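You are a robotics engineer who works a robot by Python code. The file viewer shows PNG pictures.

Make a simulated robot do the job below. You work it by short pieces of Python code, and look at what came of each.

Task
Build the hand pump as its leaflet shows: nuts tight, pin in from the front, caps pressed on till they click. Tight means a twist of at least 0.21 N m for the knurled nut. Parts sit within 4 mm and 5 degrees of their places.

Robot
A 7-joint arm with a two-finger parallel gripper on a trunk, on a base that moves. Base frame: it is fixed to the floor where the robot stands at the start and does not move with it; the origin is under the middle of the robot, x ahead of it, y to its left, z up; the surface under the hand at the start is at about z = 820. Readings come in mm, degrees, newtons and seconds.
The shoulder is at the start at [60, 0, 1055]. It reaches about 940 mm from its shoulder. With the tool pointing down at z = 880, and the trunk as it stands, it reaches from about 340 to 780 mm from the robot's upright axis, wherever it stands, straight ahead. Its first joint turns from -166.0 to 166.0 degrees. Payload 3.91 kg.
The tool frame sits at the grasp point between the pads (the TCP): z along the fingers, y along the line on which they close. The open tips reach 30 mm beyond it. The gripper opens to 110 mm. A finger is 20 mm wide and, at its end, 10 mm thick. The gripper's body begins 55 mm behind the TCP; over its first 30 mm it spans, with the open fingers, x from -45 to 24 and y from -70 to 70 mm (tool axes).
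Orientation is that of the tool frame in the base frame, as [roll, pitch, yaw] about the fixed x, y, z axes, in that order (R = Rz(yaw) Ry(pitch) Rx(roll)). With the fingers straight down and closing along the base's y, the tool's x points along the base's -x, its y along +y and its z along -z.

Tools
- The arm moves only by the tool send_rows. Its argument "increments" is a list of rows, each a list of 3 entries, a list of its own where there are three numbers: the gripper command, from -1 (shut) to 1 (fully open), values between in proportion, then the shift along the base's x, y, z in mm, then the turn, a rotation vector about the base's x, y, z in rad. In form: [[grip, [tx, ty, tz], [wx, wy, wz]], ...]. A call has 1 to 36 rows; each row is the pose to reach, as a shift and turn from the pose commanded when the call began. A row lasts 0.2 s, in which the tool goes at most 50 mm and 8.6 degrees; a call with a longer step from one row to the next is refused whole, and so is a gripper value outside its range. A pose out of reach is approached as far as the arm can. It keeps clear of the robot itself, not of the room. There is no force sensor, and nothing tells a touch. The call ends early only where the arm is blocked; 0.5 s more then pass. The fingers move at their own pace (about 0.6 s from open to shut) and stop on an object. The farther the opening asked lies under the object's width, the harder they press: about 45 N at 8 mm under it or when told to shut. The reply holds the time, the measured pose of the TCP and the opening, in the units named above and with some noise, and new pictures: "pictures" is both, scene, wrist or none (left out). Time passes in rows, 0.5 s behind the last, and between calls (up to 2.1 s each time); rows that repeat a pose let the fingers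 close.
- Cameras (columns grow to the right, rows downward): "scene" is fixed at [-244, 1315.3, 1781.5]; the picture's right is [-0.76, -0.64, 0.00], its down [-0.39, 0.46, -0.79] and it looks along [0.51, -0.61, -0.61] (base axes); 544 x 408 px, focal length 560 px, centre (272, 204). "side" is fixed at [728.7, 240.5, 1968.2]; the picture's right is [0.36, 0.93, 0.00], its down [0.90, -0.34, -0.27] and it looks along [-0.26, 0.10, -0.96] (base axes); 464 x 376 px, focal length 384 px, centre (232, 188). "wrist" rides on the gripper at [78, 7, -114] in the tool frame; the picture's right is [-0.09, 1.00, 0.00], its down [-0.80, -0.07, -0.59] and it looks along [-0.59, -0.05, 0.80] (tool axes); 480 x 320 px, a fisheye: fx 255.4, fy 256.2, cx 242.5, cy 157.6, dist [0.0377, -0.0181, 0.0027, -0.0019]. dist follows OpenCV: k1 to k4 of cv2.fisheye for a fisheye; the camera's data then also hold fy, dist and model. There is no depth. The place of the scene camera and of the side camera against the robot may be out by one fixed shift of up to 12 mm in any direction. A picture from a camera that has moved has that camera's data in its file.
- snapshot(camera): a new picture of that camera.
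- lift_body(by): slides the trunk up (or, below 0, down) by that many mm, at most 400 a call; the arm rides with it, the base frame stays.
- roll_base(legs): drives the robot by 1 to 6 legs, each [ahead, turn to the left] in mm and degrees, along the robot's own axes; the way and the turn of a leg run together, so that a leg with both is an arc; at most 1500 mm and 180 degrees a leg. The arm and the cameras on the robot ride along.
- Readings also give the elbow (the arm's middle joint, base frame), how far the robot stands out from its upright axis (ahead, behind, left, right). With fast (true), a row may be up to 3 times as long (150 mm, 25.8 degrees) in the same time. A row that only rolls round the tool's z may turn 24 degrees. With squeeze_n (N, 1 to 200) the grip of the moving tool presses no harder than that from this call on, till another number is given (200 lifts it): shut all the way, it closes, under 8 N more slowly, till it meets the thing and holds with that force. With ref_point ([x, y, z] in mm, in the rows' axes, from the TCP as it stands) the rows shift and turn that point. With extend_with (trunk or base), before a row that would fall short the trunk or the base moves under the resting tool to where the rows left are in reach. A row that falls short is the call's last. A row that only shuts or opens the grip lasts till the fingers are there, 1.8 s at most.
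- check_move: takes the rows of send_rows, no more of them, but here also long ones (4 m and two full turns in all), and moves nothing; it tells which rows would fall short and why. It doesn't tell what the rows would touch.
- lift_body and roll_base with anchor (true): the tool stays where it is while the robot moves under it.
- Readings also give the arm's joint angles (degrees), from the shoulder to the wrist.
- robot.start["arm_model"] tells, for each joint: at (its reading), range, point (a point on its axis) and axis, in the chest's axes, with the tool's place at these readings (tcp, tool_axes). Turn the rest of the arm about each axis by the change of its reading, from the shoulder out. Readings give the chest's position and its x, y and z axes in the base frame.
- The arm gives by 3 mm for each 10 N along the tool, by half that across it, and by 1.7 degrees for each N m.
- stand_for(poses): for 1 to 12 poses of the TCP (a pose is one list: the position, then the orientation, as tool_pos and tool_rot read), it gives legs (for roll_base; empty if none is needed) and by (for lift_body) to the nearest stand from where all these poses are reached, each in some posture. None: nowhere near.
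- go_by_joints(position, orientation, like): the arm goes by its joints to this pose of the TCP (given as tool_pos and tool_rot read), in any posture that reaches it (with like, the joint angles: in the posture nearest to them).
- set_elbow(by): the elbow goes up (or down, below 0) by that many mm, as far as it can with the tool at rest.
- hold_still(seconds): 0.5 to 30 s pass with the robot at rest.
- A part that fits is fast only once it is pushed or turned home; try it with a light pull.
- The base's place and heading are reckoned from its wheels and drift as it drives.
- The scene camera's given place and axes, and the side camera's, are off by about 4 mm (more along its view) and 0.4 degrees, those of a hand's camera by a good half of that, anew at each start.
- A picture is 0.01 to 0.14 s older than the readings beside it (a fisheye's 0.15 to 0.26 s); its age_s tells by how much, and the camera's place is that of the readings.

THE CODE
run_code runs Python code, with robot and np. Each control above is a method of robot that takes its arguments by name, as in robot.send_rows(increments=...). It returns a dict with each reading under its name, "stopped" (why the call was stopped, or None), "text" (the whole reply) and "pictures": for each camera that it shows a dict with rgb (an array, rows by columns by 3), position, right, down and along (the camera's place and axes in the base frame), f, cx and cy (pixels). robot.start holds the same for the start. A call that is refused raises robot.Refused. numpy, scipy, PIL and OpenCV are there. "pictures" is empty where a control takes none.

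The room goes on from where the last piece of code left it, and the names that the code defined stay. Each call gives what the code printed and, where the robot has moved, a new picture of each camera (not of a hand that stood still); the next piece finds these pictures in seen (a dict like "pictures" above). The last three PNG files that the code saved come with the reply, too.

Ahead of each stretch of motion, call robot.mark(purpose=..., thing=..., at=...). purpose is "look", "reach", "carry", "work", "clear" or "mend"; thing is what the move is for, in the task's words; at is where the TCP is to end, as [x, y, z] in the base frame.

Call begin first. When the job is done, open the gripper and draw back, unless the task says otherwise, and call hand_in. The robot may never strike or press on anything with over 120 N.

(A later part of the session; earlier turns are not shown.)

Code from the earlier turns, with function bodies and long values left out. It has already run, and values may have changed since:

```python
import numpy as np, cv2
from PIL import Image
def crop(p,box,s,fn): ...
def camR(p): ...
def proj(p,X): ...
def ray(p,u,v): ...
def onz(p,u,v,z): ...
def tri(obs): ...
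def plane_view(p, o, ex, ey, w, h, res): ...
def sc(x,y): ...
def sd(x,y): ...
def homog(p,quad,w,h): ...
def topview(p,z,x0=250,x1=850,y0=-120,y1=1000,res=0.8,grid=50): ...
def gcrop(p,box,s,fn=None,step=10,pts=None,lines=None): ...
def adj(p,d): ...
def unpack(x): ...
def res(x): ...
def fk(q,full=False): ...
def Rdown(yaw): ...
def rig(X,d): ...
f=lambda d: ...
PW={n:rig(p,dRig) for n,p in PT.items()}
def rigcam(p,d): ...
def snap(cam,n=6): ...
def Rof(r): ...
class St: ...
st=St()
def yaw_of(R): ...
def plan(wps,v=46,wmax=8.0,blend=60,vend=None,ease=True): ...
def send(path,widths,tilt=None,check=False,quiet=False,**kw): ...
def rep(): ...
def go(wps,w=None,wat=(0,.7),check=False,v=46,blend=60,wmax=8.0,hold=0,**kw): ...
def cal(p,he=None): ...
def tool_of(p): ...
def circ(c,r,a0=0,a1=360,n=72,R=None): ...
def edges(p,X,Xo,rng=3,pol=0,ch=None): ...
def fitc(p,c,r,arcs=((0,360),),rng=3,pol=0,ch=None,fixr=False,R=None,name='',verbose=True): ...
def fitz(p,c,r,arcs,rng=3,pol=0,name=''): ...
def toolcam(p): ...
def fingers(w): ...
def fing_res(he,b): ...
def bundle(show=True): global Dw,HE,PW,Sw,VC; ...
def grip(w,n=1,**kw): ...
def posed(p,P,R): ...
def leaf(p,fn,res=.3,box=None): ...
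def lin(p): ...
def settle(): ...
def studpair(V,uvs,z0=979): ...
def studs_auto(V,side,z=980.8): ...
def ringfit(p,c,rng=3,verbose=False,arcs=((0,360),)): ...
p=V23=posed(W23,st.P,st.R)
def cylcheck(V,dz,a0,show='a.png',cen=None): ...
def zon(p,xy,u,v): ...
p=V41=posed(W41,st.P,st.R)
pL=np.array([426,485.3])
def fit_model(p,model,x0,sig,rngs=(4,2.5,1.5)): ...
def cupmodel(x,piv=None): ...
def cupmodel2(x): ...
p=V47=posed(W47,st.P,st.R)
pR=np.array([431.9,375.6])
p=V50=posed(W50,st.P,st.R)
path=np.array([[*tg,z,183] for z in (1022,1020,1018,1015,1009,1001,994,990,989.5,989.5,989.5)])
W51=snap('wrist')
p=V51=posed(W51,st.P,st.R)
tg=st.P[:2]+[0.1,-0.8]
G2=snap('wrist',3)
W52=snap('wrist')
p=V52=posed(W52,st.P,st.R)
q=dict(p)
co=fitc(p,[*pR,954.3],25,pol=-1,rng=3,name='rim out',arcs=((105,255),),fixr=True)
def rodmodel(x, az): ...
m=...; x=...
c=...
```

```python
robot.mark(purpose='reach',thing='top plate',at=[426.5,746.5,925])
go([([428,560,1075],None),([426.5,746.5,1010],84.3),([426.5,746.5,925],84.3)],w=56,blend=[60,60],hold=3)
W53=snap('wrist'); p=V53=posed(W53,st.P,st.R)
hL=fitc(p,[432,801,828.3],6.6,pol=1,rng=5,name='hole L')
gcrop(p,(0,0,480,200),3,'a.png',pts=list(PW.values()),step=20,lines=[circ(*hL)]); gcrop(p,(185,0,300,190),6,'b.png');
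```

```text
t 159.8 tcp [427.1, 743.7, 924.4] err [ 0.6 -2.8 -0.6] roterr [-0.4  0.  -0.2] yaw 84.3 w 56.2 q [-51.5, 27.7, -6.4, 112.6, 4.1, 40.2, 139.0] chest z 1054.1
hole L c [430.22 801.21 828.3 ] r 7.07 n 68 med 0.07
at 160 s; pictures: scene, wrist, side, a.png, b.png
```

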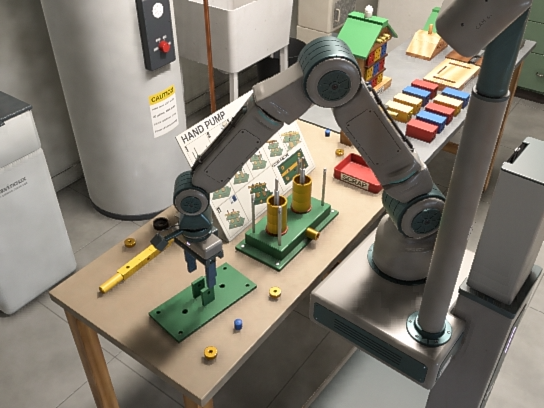

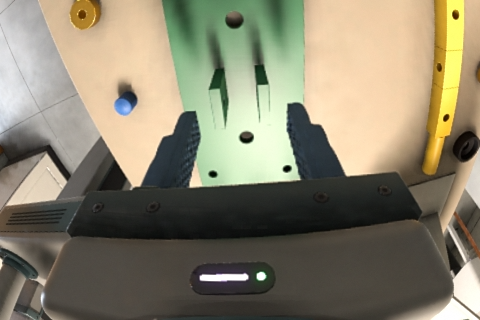

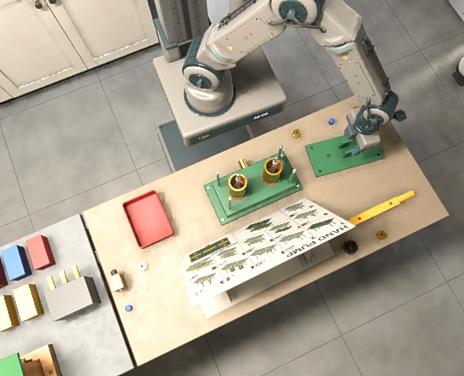

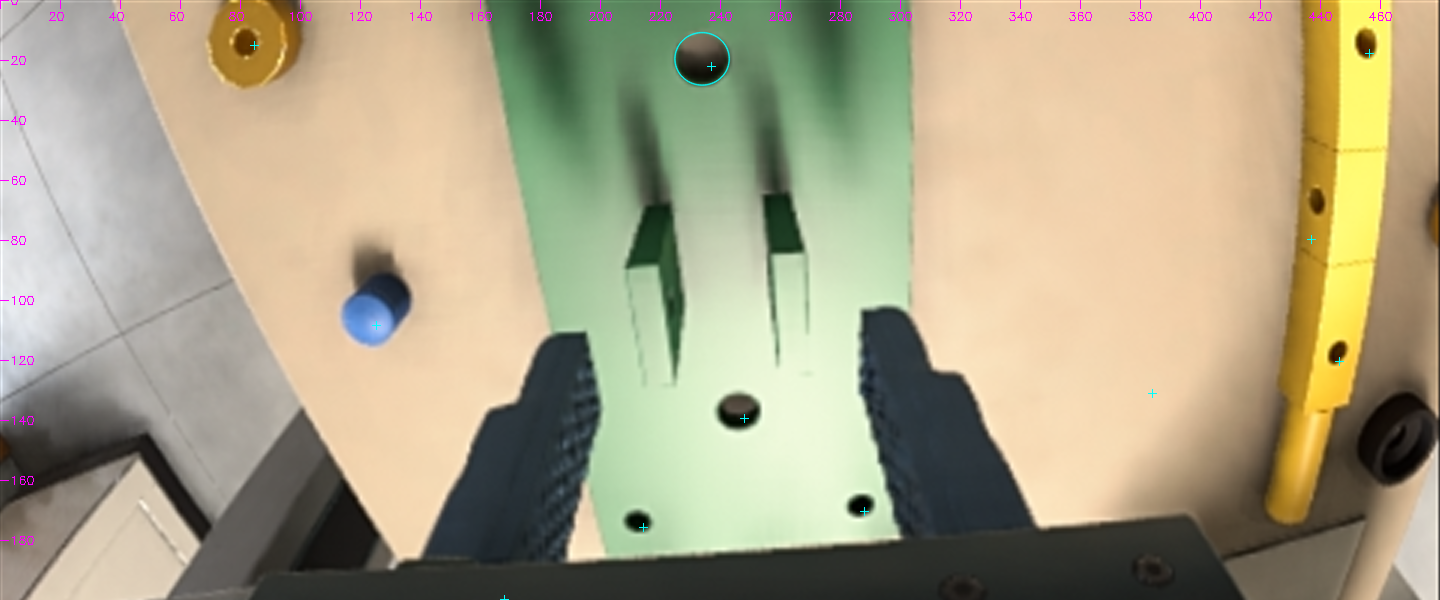

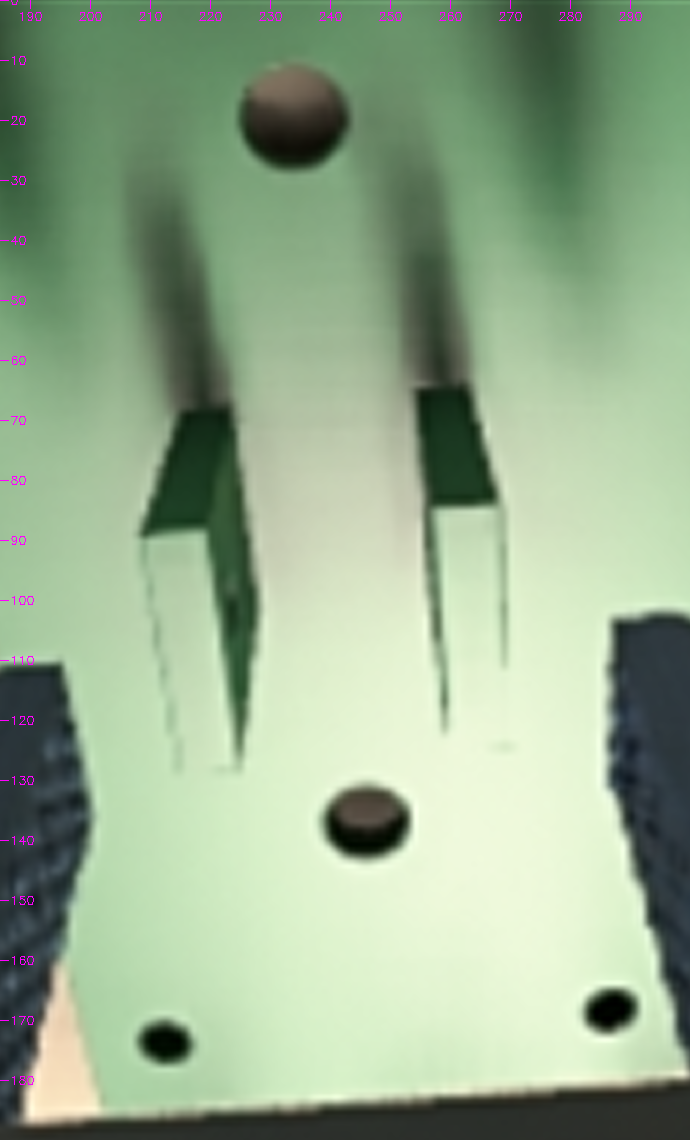

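```python
p=V53
hR=fitc(p,onz(p,246,137,828.3),6.8,pol=1,name='hole R'); hFR=fitc(p,onz(p,212.5,173.7,828.3),4.7,pol=1,name='FR'); hBR=fitc(p,onz(p,286.7,168.3,828.3),4.7,pol=1,name='BR')
d=hL[0]-hR[0]; print('spacing',np.linalg.norm(d),np.linalg.norm(hFR[0]-hBR[0]),'yaw',np.degrees(np.arctan2(d[1],d[0])),'centre',(hL[0]+hR[0])/2)
pc=(hL[0]+hR[0])/2; ya=np.arctan2(d[1],d[0]); A=np.array([[np.cos(ya),np.sin(ya)],[np.sin(ya),-np.cos(ya)]])
for (u,v),(u2,v2) in (((214.8,68.2),(208.3,89.3)),((223.4,67.4),(219.3,88)),((254.2,64.6),(256.8,84.6)),((263,64),(268,84))):
    b=onz(p,u,v,828.3); print('lug foot',(A@(b-pc)[:2]).round(1),'top z',zon(p,b[:2],u2,v2))
for u,v in((214.5,128.7),(224.7,128),(270,124.5)): print('far top',(A@(onz(p,u,v,872)-pc)[:2]).round(1))
# pin holes in the lugs from an earlier side view
for u,v in((95.5,113.7),(124.7,113)):
    dd=ray(V23,u,v); print([ (V23['position']+dd*((pc[:2]+s_*A[1]-V23['position'][:2])@A[1])/(dd[:2]@A[1])).round(1) for s_ in((-11,) if u<100 else (19,))])
```

```text
hole R c [420.02 692.12 828.3 ] r 6.91 n 73 med 0.09
FR c [376.08 653.03 828.3 ] r 4.67 n 73 med 0.06
BR c [455.72 645.73 828.3 ] r 4.73 n 73 med 0.09
spacing 109.57377802024637 79.97787822776367 yaw 84.65738250104397 centre [425.12 746.67 828.3 ]
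lug foot [ 15.9 -20.2] top z (np.float64(876.8), array([-0.5, -0.2]))
lug foot [ 15.8 -12.9] top z (np.float64(876.2), array([-0.7, -0.2]))
lug foot [15.7 12.9] top z (np.float64(876.5), array([ 0.3, -0. ]))
lug foot [15.7 20.2] top z (np.float64(876.8), array([ 0.1, -0. ]))
far top [-17.9 -21.2]
far top [-18.  -13.4]
far top [-18.1  20.6]
[array([414. , 745.4, 859.4])]
[array([443.6, 740.5, 853.9])]
at 160 s; pictures: none, as the robot has not moved
```

```python
g=[425.2,746.4,872]
robot.mark(purpose='reach',thing='top plate',at=g)
go([([g[0],g[1],910],84.7),(g,84.7)],w=54,v=22,blend=8)
grip(0,squeeze_n=45)
def plateholes(V,z,c0,yaw,show=False):
    e=np.array([np.cos(np.radians(yaw)),np.sin(np.radians(yaw)),0]); n=np.array([e[1],-e[0],0]); c0=np.array([*c0[:2],z])
    a=fitc(V,c0+55*e,7,rng=3,name='hole L'); b=fitc(V,c0-55*e,7,rng=3,name='hole R'); d=a[0]-b[0]
    print('centre',((a[0]+b[0])/2).round(2),'yaw',np.degrees(np.arctan2(d[1],d[0])).round(2),'len',np.linalg.norm(d).round(2)); return a,b
G=snap('wrist',4); Vg=posed(G,st.P,st.R); a,b=plateholes(Vg,828.3,g,84.7)
gcrop(Vg,(130,0,350,200),4,'b.png',lines=[circ(*a),circ(*b)])
PC=np.array([427.6,430.3]); t=PC-((a[0]+b[0])/2-st.P)[:2]
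if 36<st.last['gripper_width']<42:
    robot.mark(purpose='carry',thing='top plate',at=[float(t[0]),float(t[1]),1006])
    go([([*st.P[:2],1108],84.7),([*t,1108],93.3),([*t,1082],93.3)],blend=[40,16],v=40,hold=3)
    W54=snap('wrist'); p=V54=posed(W54,st.P,st.R)
    a,b=plateholes(p,st.P[2]-43.7,PC,93.3)
    gcrop(p,(130,0,350,200),6,'a.png',lines=[circ(*a),circ(*b)]);
```

```text
t 161.2 tcp [424.9, 743.7, 872.0] err [-0.3 -2.7  0. ] roterr [-0.2 -0.4  0. ] yaw 84.7 w 58.8 q [-51.2, 33.3, -5.8, 114.4, 5.1, 32.4, 137.8] chest z 1054.1
t 162.1 tcp [425.3, 743.9, 872.0] err [ 0.1 -2.5  0. ] roterr [-0.3 -0.1 -0.2] yaw 84.7 w 40.9 q [-51.1, 33.5, -5.7, 114.1, 5.3, 32.9, 137.8] chest z 1054.1
hole L c [430.13 801.53 828.3 ] r 6.99 n 72 med 0.18
hole R c [420.01 692.89 828.3 ] r 6.93 n 73 med 0.07
centre [425.07 747.21 828.3 ] yaw 84.68 len 109.11
t 166.0 tcp [427.3, 428.7, 1080.9] err [-0.4 -0.8 -1.1] roterr [-0.1 -0.1 -0.1] yaw 93.3 w 40.8 q [-31.6, -6.7, -26.3, 127.4, -3.6, 58.5, 94.6] chest z 1054.1
hole L c [ 424.73  485.52 1038.3 ] r 6.2 n 68 med 0.14
hole R c [ 430.61  375.81 1038.3 ] r 6.89 n 62 med 0.13
centre [ 427.67  430.66 1038.3 ] yaw 93.07 len 109.87
at 166 s; pictures: scene, wrist, side, b.png, a.png
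```

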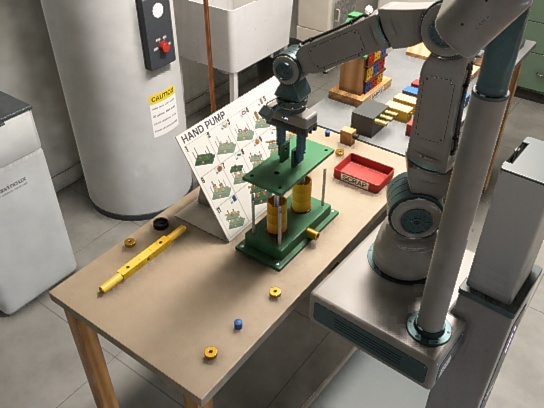

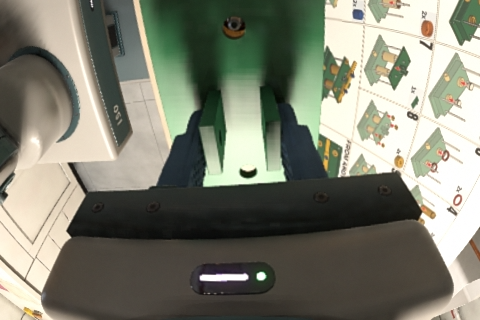

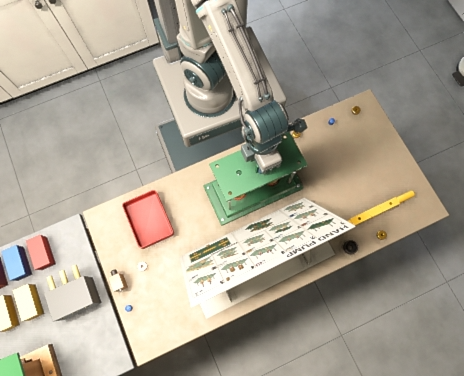

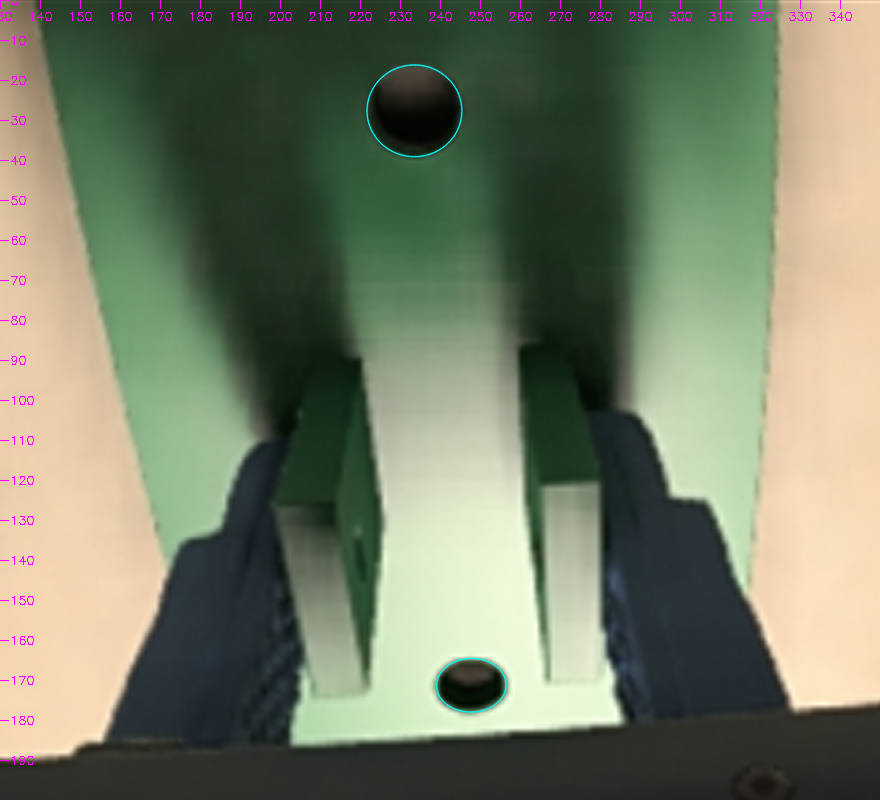

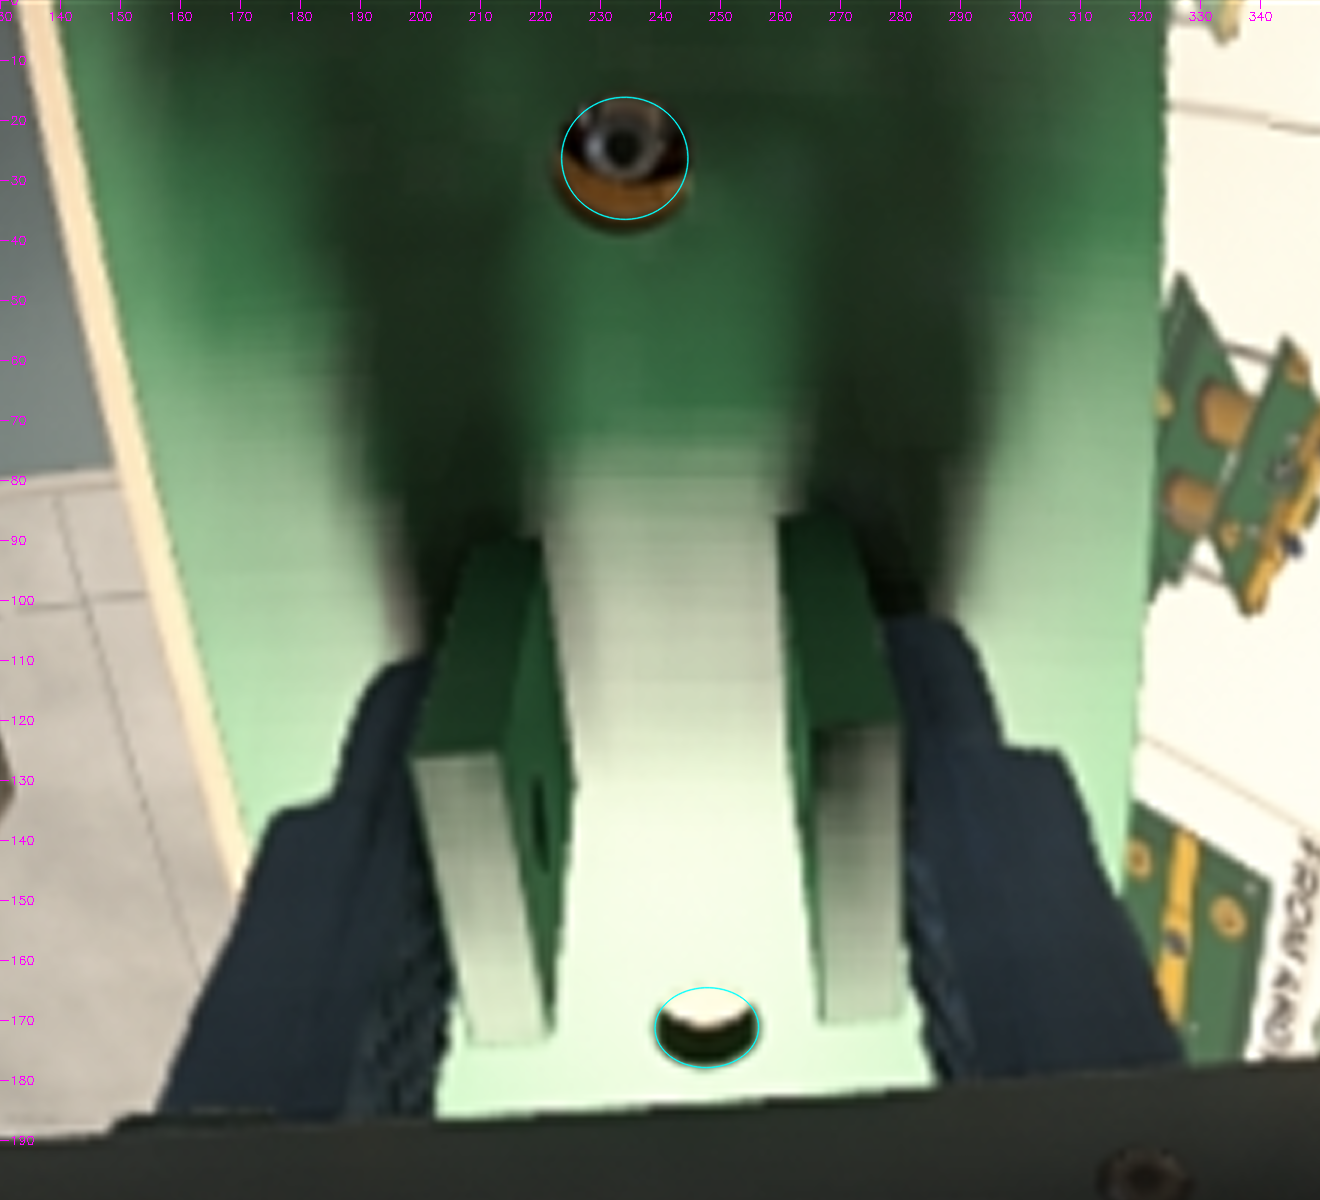

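```python
def t2w(along,lat,down=0):   # tool-frame offset to world, tool pointing down
    return st.P+st.R@np.array([along,lat,down])
ap,bp=plateholes(Vg,872-44.7,g,84.7); Rg=Rdown(84.7); HL=Rg.T@(ap[0]-g); HR=Rg.T@(bp[0]-g); print(HL,HR)
tip=onz(V54,234,24.3,1020.5); print('tip L',tip,'hole L',t2w(*HL))
d=np.clip(tip[:2]-t2w(*HL)[:2]-[0,1.0],-2,2); print(d)
tg=st.P[:2]+d*.8
go([([*tg,1078],93.3),([*tg,1046],93.3)],v=9,blend=2,hold=3)
W55=snap('wrist'); p=V55=posed(W55,st.P,st.R)
q=dict(p); q['rgb']=(255*(p['rgb']/255.)**.65).astype(np.uint8)
L=[circ(t2w(*HL),7),circ(t2w(*HR),7),circ([*t2w(*HL)[:2],1020.5],2.3),circ([*t2w(*HR)[:2],1020.5],2.3)]
Image.fromarray(np.concatenate([gcrop(q,(213,5,255,55),16,lines=L),gcrop(q,(226,145,268,195),16,lines=L)],1)).save('a.png')
S2=snap('scene'); gcrop(S2,(235,140,345,240),10,'b.png');
```

```text
hole L c [430.07 801.4  827.3 ] r 7.04 n 72 med 0.18
hole R c [419.89 692.07 827.3 ] r 6.97 n 73 med 0.07
centre [424.98 746.73 827.3 ] yaw 84.68 len 109.81
[55.22 -0.23 44.7 ] [-54.59  -0.27  44.7 ]
tip L [ 424.1   484.57 1020.5 ] hole L [ 424.32  484.6  1037.3 ]
[-0.22 -1.03]
t 167.9 tcp [428.3, 428.5, 1046.2] err [ 0.8 -0.2  0.2] roterr [-0.1 -0.1 -0.1] yaw 93.3 w 40.8 q [-31.0, -3.5, -26.9, 131.0, -2.2, 51.9, 92.7] chest z 1054.1
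at 168 s; pictures: scene, wrist, side, a.png, b.png
```

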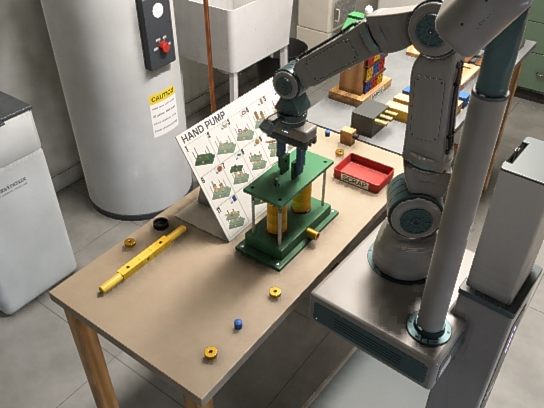

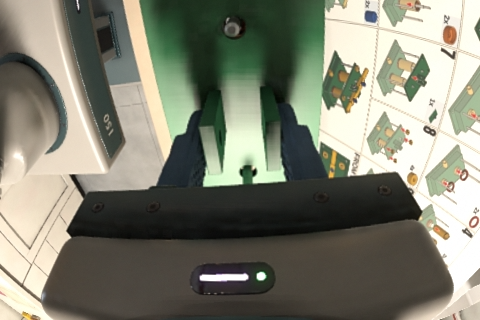

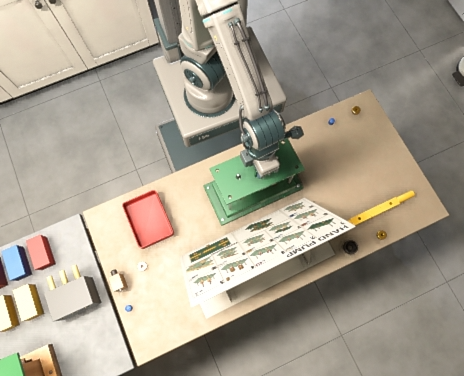

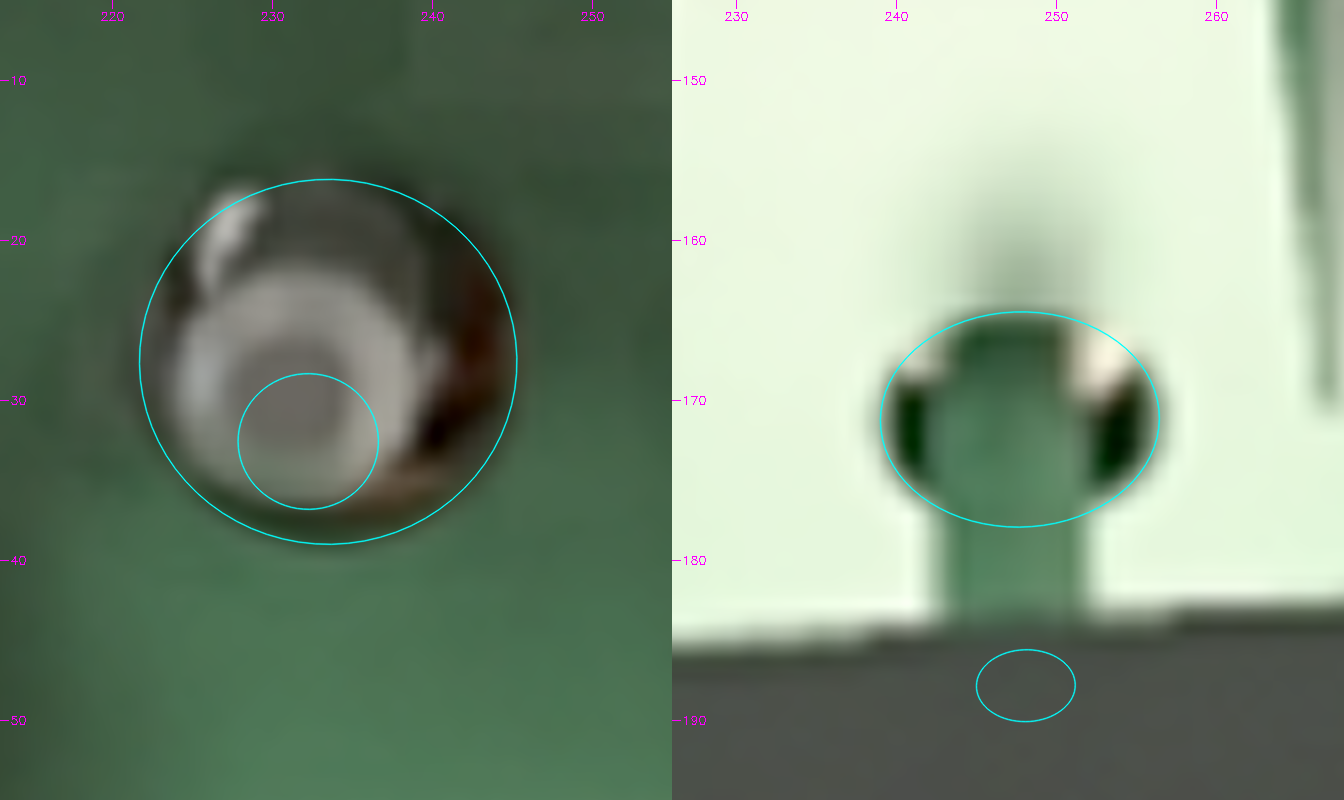

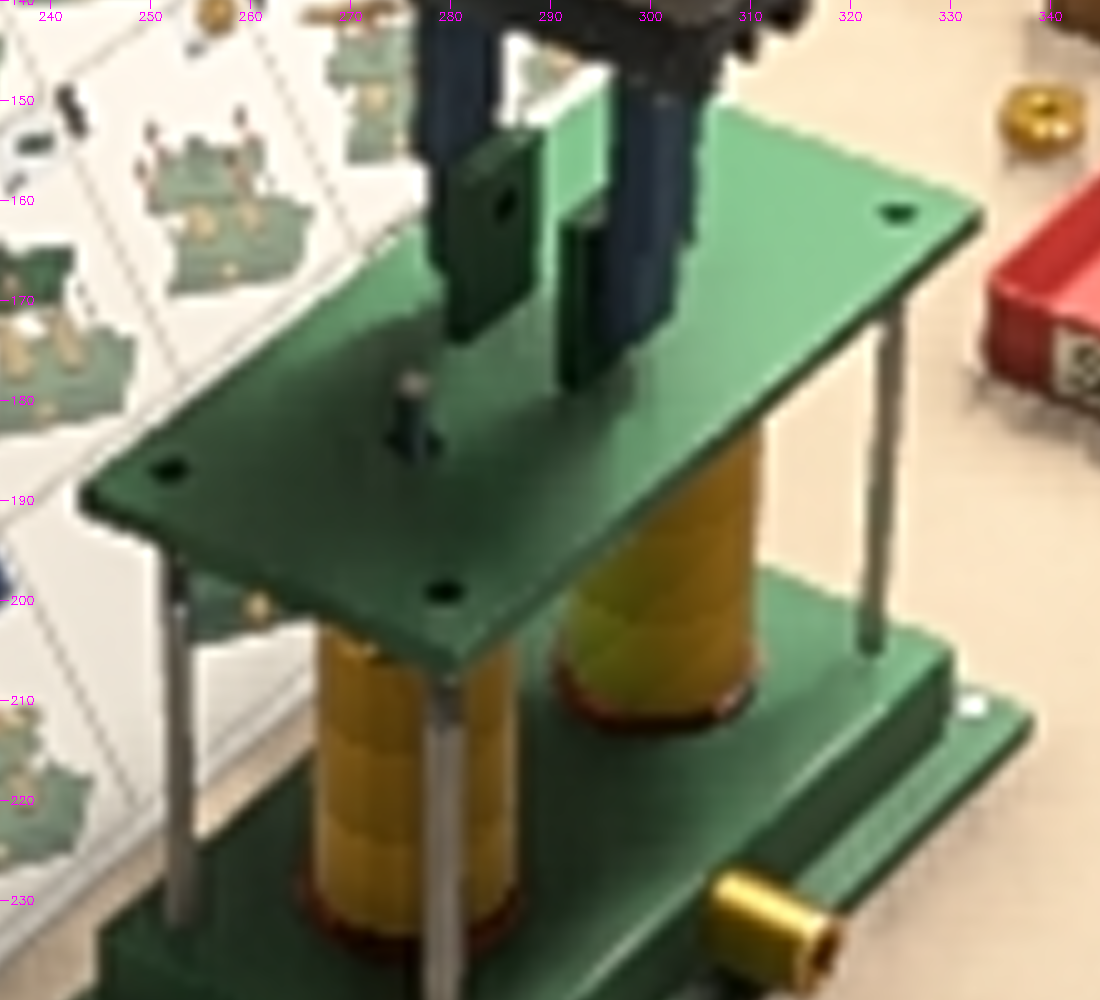

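```python
V=posed(snap('wrist'),st.P,st.R)
gcrop(V,(0,0,480,320),2.5,'a.png',step=40)
S=snap('scene'); c=proj(S,np.array([428,430,980])); print(c)
gcrop(S,(c[0]-70,c[1]-60,c[0]+70,c[1]+80),7,'b.png')
D=snap('side'); c=proj(D,np.array([428,430,980])); print(c)
gcrop(D,(c[0]-60,c[1]-60,c[0]+60,c[1]+60),7,'c.png')
print(HL,HR,t2w(*HL),t2w(*HR))
```

```text
[289.21 181.51]
[256.67 170.56]
[55.22 -0.23 44.7 ] [-54.59  -0.27  44.7 ] [ 424.14  483.78 1001.3 ] [ 430.42  374.15 1001.3 ]
at 168 s; pictures: a.png, b.png, c.png
```

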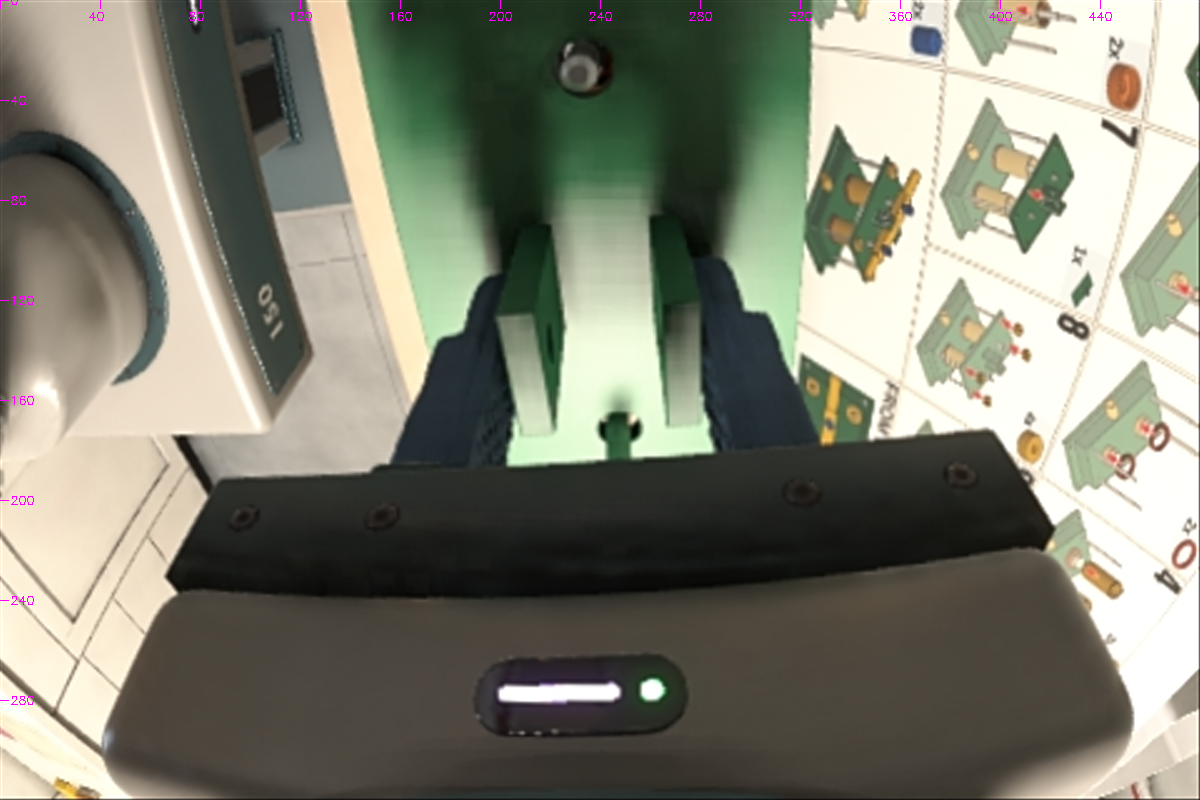

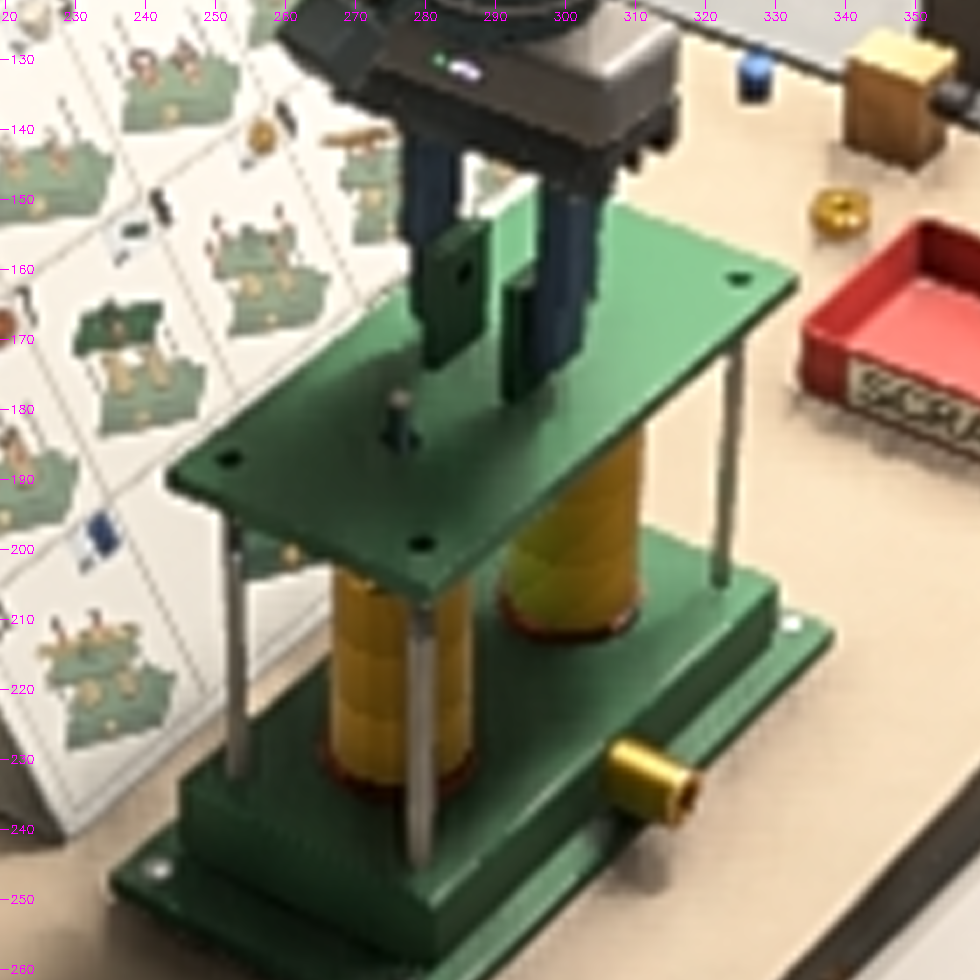

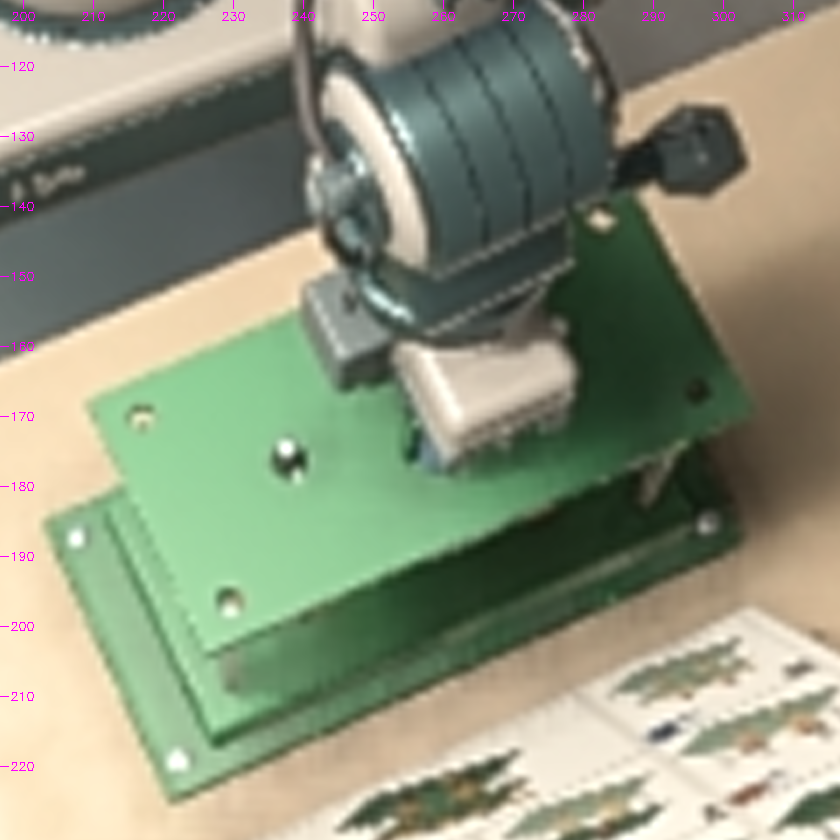

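```python
robot.mark(purpose='carry',thing='top plate',at=[427.2,429.2,1007])
path=np.array([[427.15,429.5,1043.5,93.3],[427.15,429.5,1040.5,93.3],[427.15,429.5,1038,93.3],[427.15,429.5,1035.5,93.3],[427.15,429.5,1035.5,93.3]])
send(path,[0]*len(path))
V=posed(snap('wrist'),st.P,st.R)
hl=t2w(*HL); hr=t2w(*HR)
a=gcrop(V,(205,5,265,60),12,None,lines=[circ(hl,7,0,360,40)])
b=gcrop(V,(218,145,278,200),12,None,lines=[circ(hr,7,0,360,40)])
Image.fromarray(np.hstack([a,b])).save('a.png')
S=snap('scene'); c=proj(S,np.array([428,430,980]))
gcrop(S,(c[0]-55,c[1]-45,c[0]+55,c[1]+45),9,'b.png')
D=snap('side'); c=proj(D,np.array([428,430,980]))
gcrop(D,(c[0]-55,c[1]-45,c[0]+55,c[1]+45),9,'c.png')
```

```text
t 169.0 tcp [428.4, 427.8, 1035.4] err [ 1.2 -1.7 -0.1] roterr [-0.1 -0.1 -0.1] yaw 93.3 w 40.8 q [-30.7, -2.3, -27.0, 132.0, -1.5, 49.9, 92.0] chest z 1054.1
at 169 s; pictures: scene, wrist, side, a.png, b.png, c.png
```

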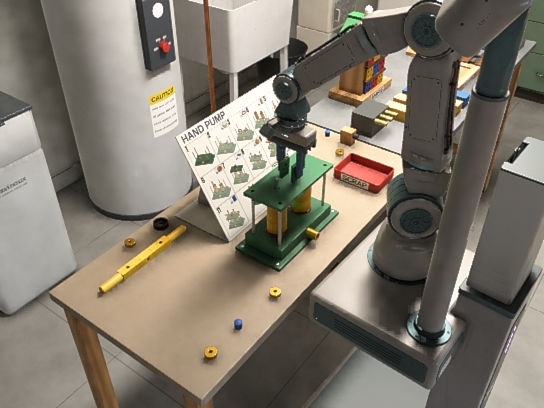

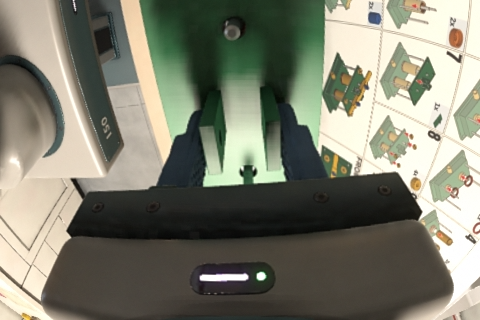

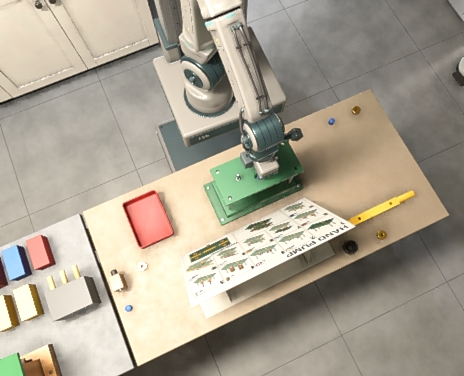

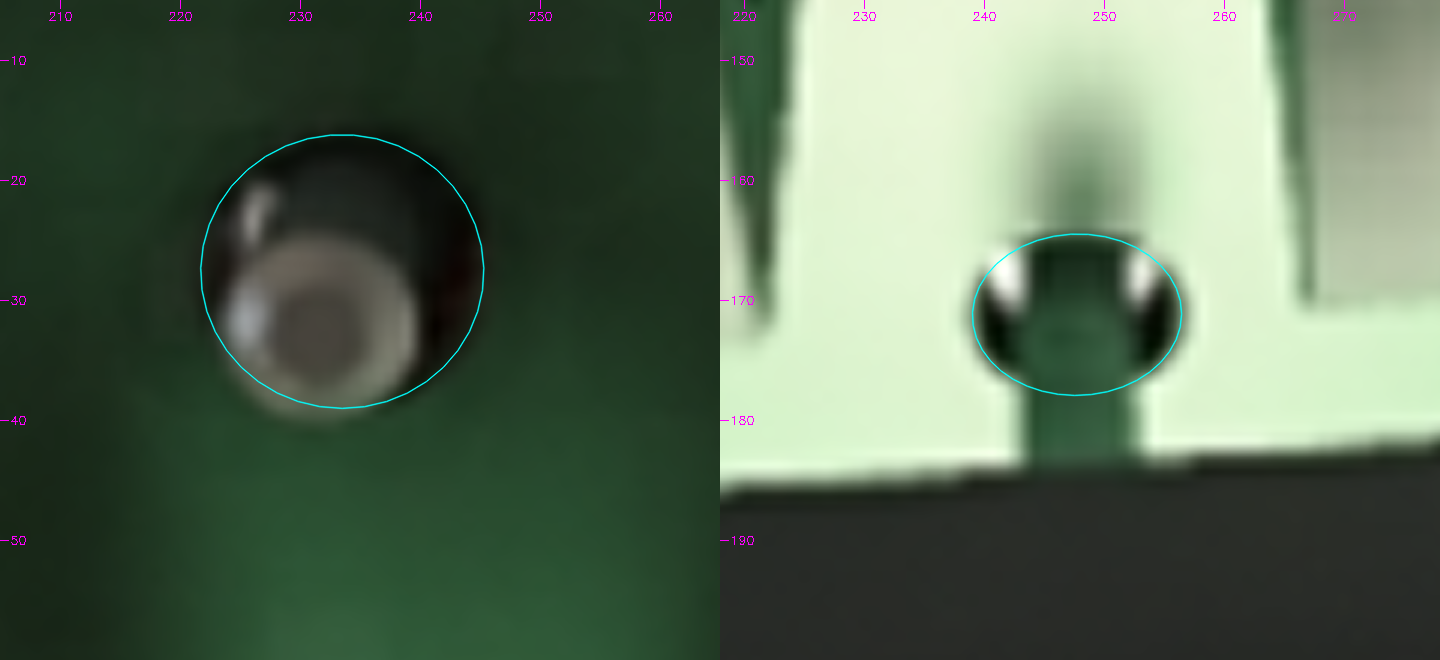

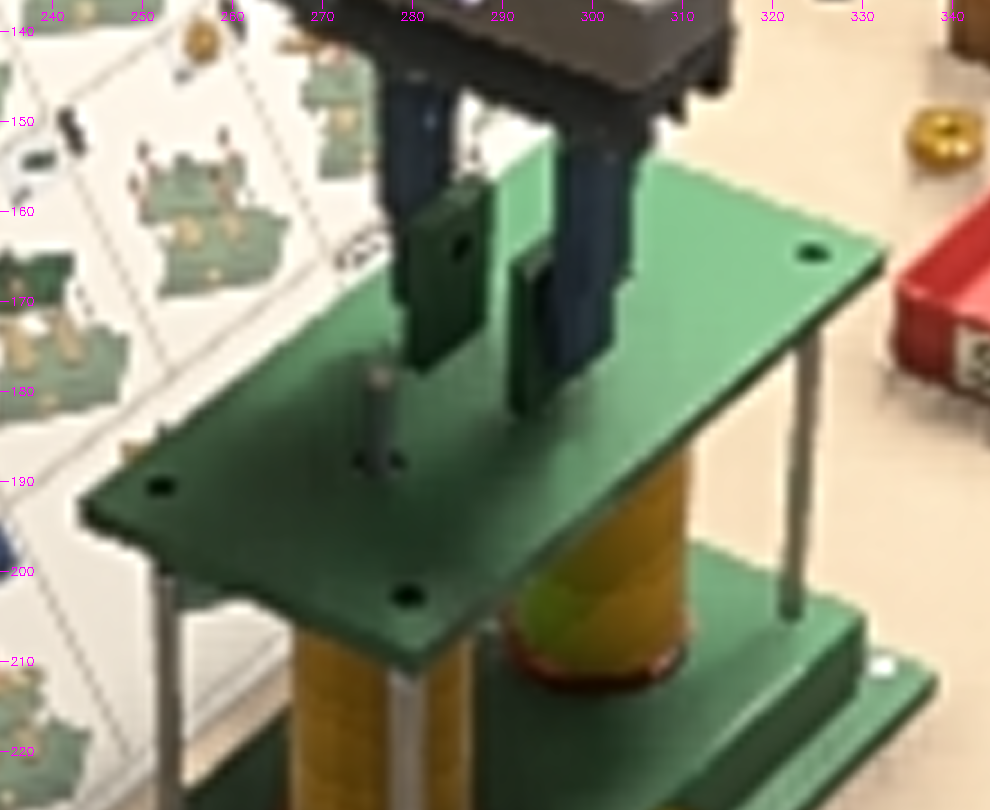

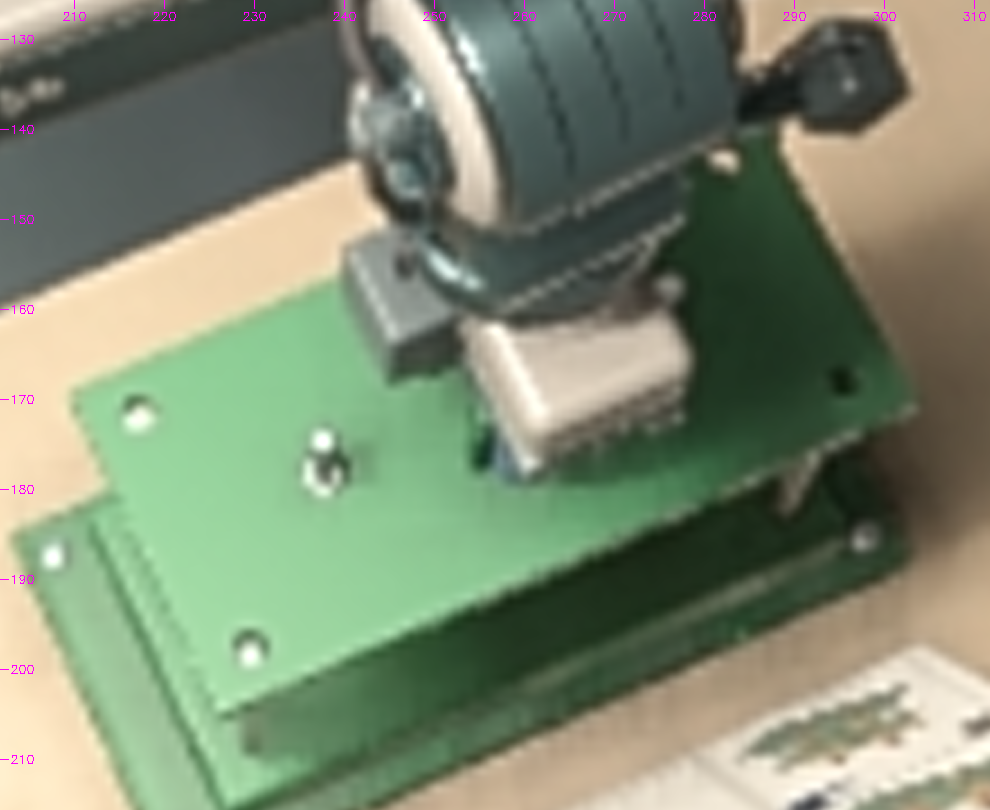

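```python
path=np.array([[427.1,429.0,1033.5,93.3],[427.1,429.0,1031.5,93.3],[427.1,429.0,1029,93.3],[427.1,429.0,1026.5,93.3]])
send(path,[0]*len(path))
V=posed(snap('wrist'),st.P,st.R)
hl=t2w(*HL); hr=t2w(*HR)
a=gcrop(V,(205,5,265,60),12,None,lines=[circ(hl,7,0,360,40)])
b=gcrop(V,(218,145,278,200),12,None,lines=[circ(hr,7,0,360,40)])
Image.fromarray(np.hstack([a,b])).save('a.png')
S=snap('scene'); c=proj(S,np.array([428,430,980]))
gcrop(S,(c[0]-55,c[1]-45,c[0]+55,c[1]+45),9,'b.png')
D=snap('side'); c=proj(D,np.array([428,430,980]))
gcrop(D,(c[0]-55,c[1]-45,c[0]+55,c[1]+45),9,'c.png')
```

```text
t 170.2 tcp [426.4, 426.9, 1027.6] err [-0.7 -2.1  1.1] roterr [-0.1 -0.1 -0.1] yaw 93.3 w 40.8 q [-30.5, -1.7, -27.2, 133.0, -1.1, 48.2, 91.4] chest z 1054.1
at 170 s; pictures: scene, wrist, side, a.png, b.png, c.png
```

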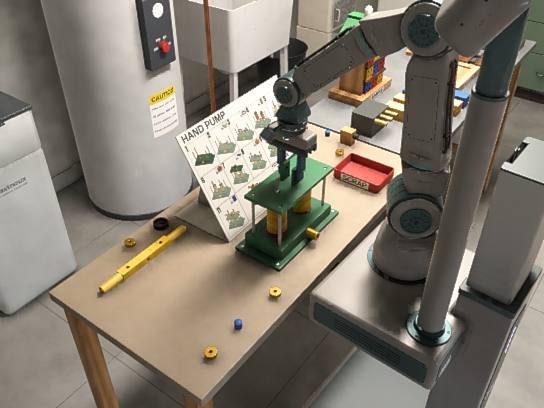

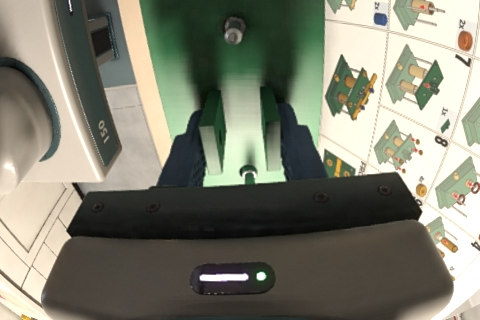

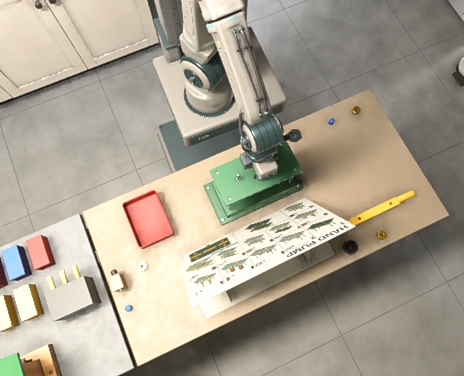

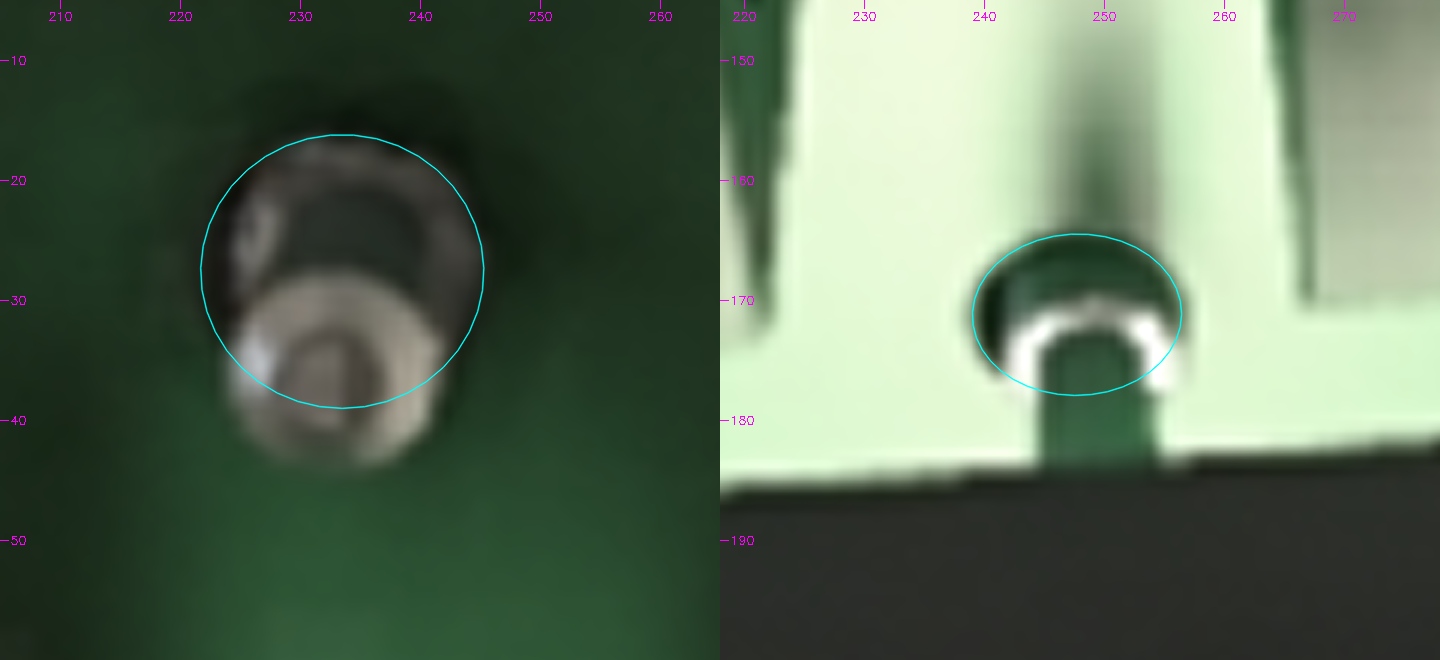

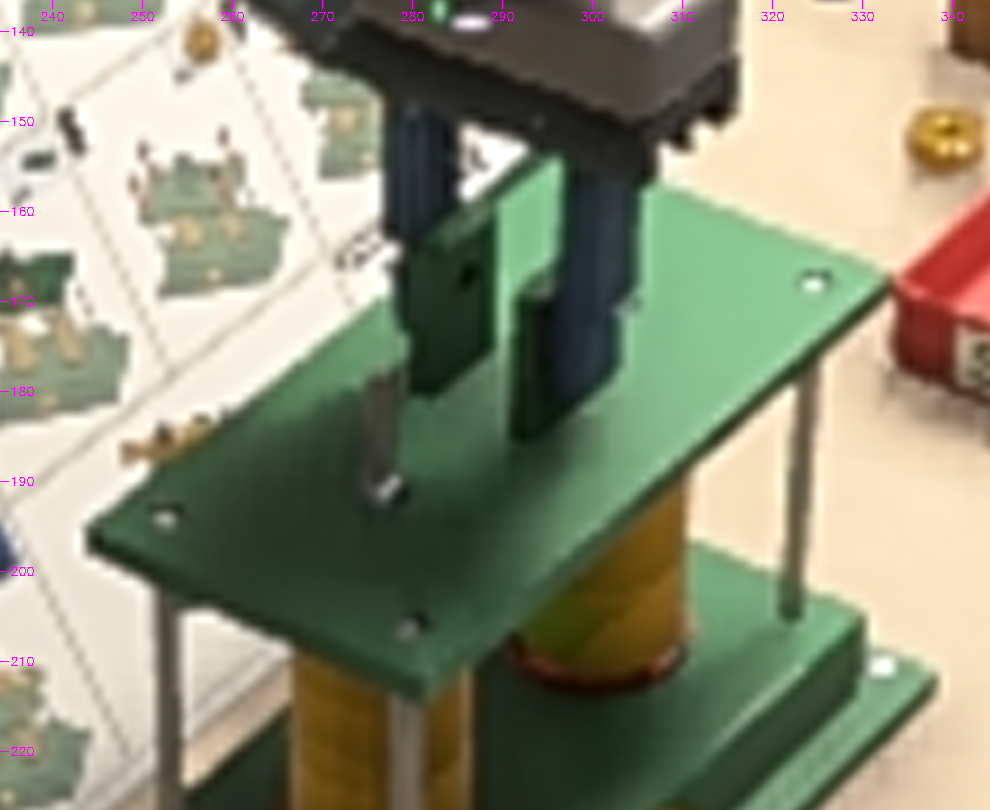

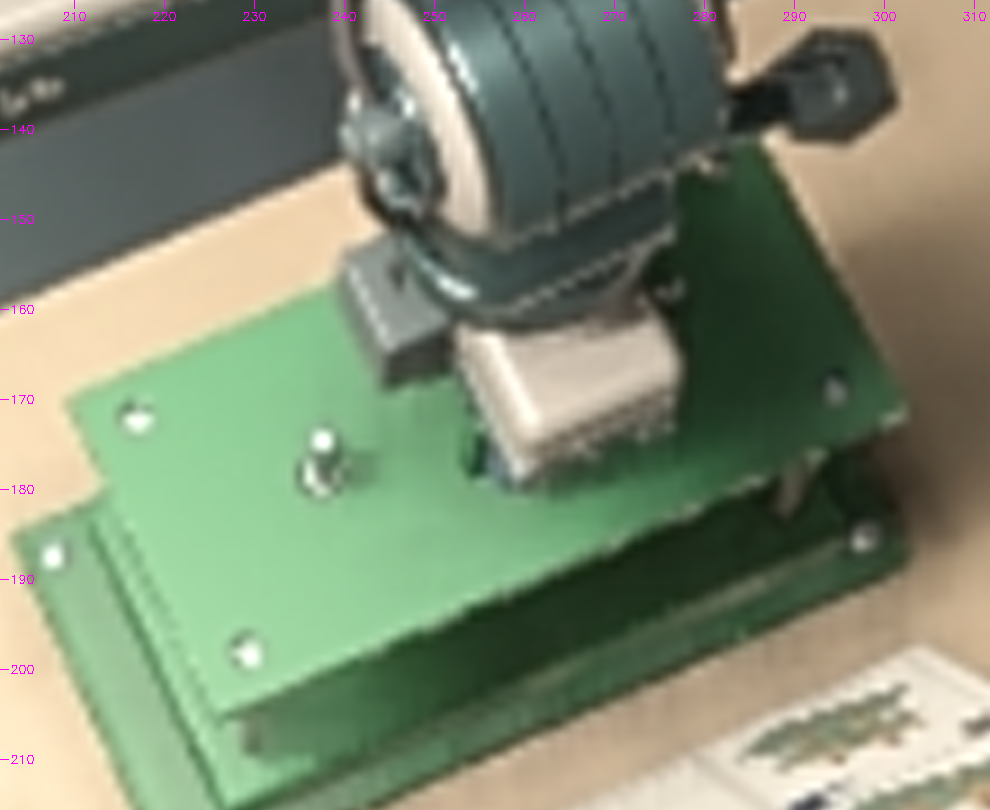

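```python
path=np.array([[427.4,429.0,z,93.3] for z in (1022,1016,1011,1008,1006,1005,1005)])
send(path,[0]*len(path))
V=posed(snap('wrist'),st.P,st.R)
hl=t2w(*HL); hr=t2w(*HR)
a=gcrop(V,(205,5,265,60),12,None,lines=[circ(hl,7,0,360,40)])
b=gcrop(V,(218,145,278,200),12,None,lines=[circ(hr,7,0,360,40)])
Image.fromarray(np.hstack([a,b])).save('a.png')
S=snap('scene'); c=proj(S,np.array([428,430,960]))
gcrop(S,(c[0]-55,c[1]-45,c[0]+55,c[1]+45),9,'b.png')
D=snap('side'); c=proj(D,np.array([428,430,980]))
gcrop(D,(c[0]-55,c[1]-45,c[0]+55,c[1]+45),9,'c.png')
```

```text
t 171.7 tcp [426.2, 427.9, 1009.2] err [-1.2 -1.1  4.2] roterr [-0.3 -0.2 -0.1] yaw 93.3 w 40.8 q [-30.2, 1.0, -27.2, 134.3, 0.2, 44.8, 90.1] chest z 1054.2
at 172 s; pictures: scene, wrist, side, a.png, b.png, c.png
```

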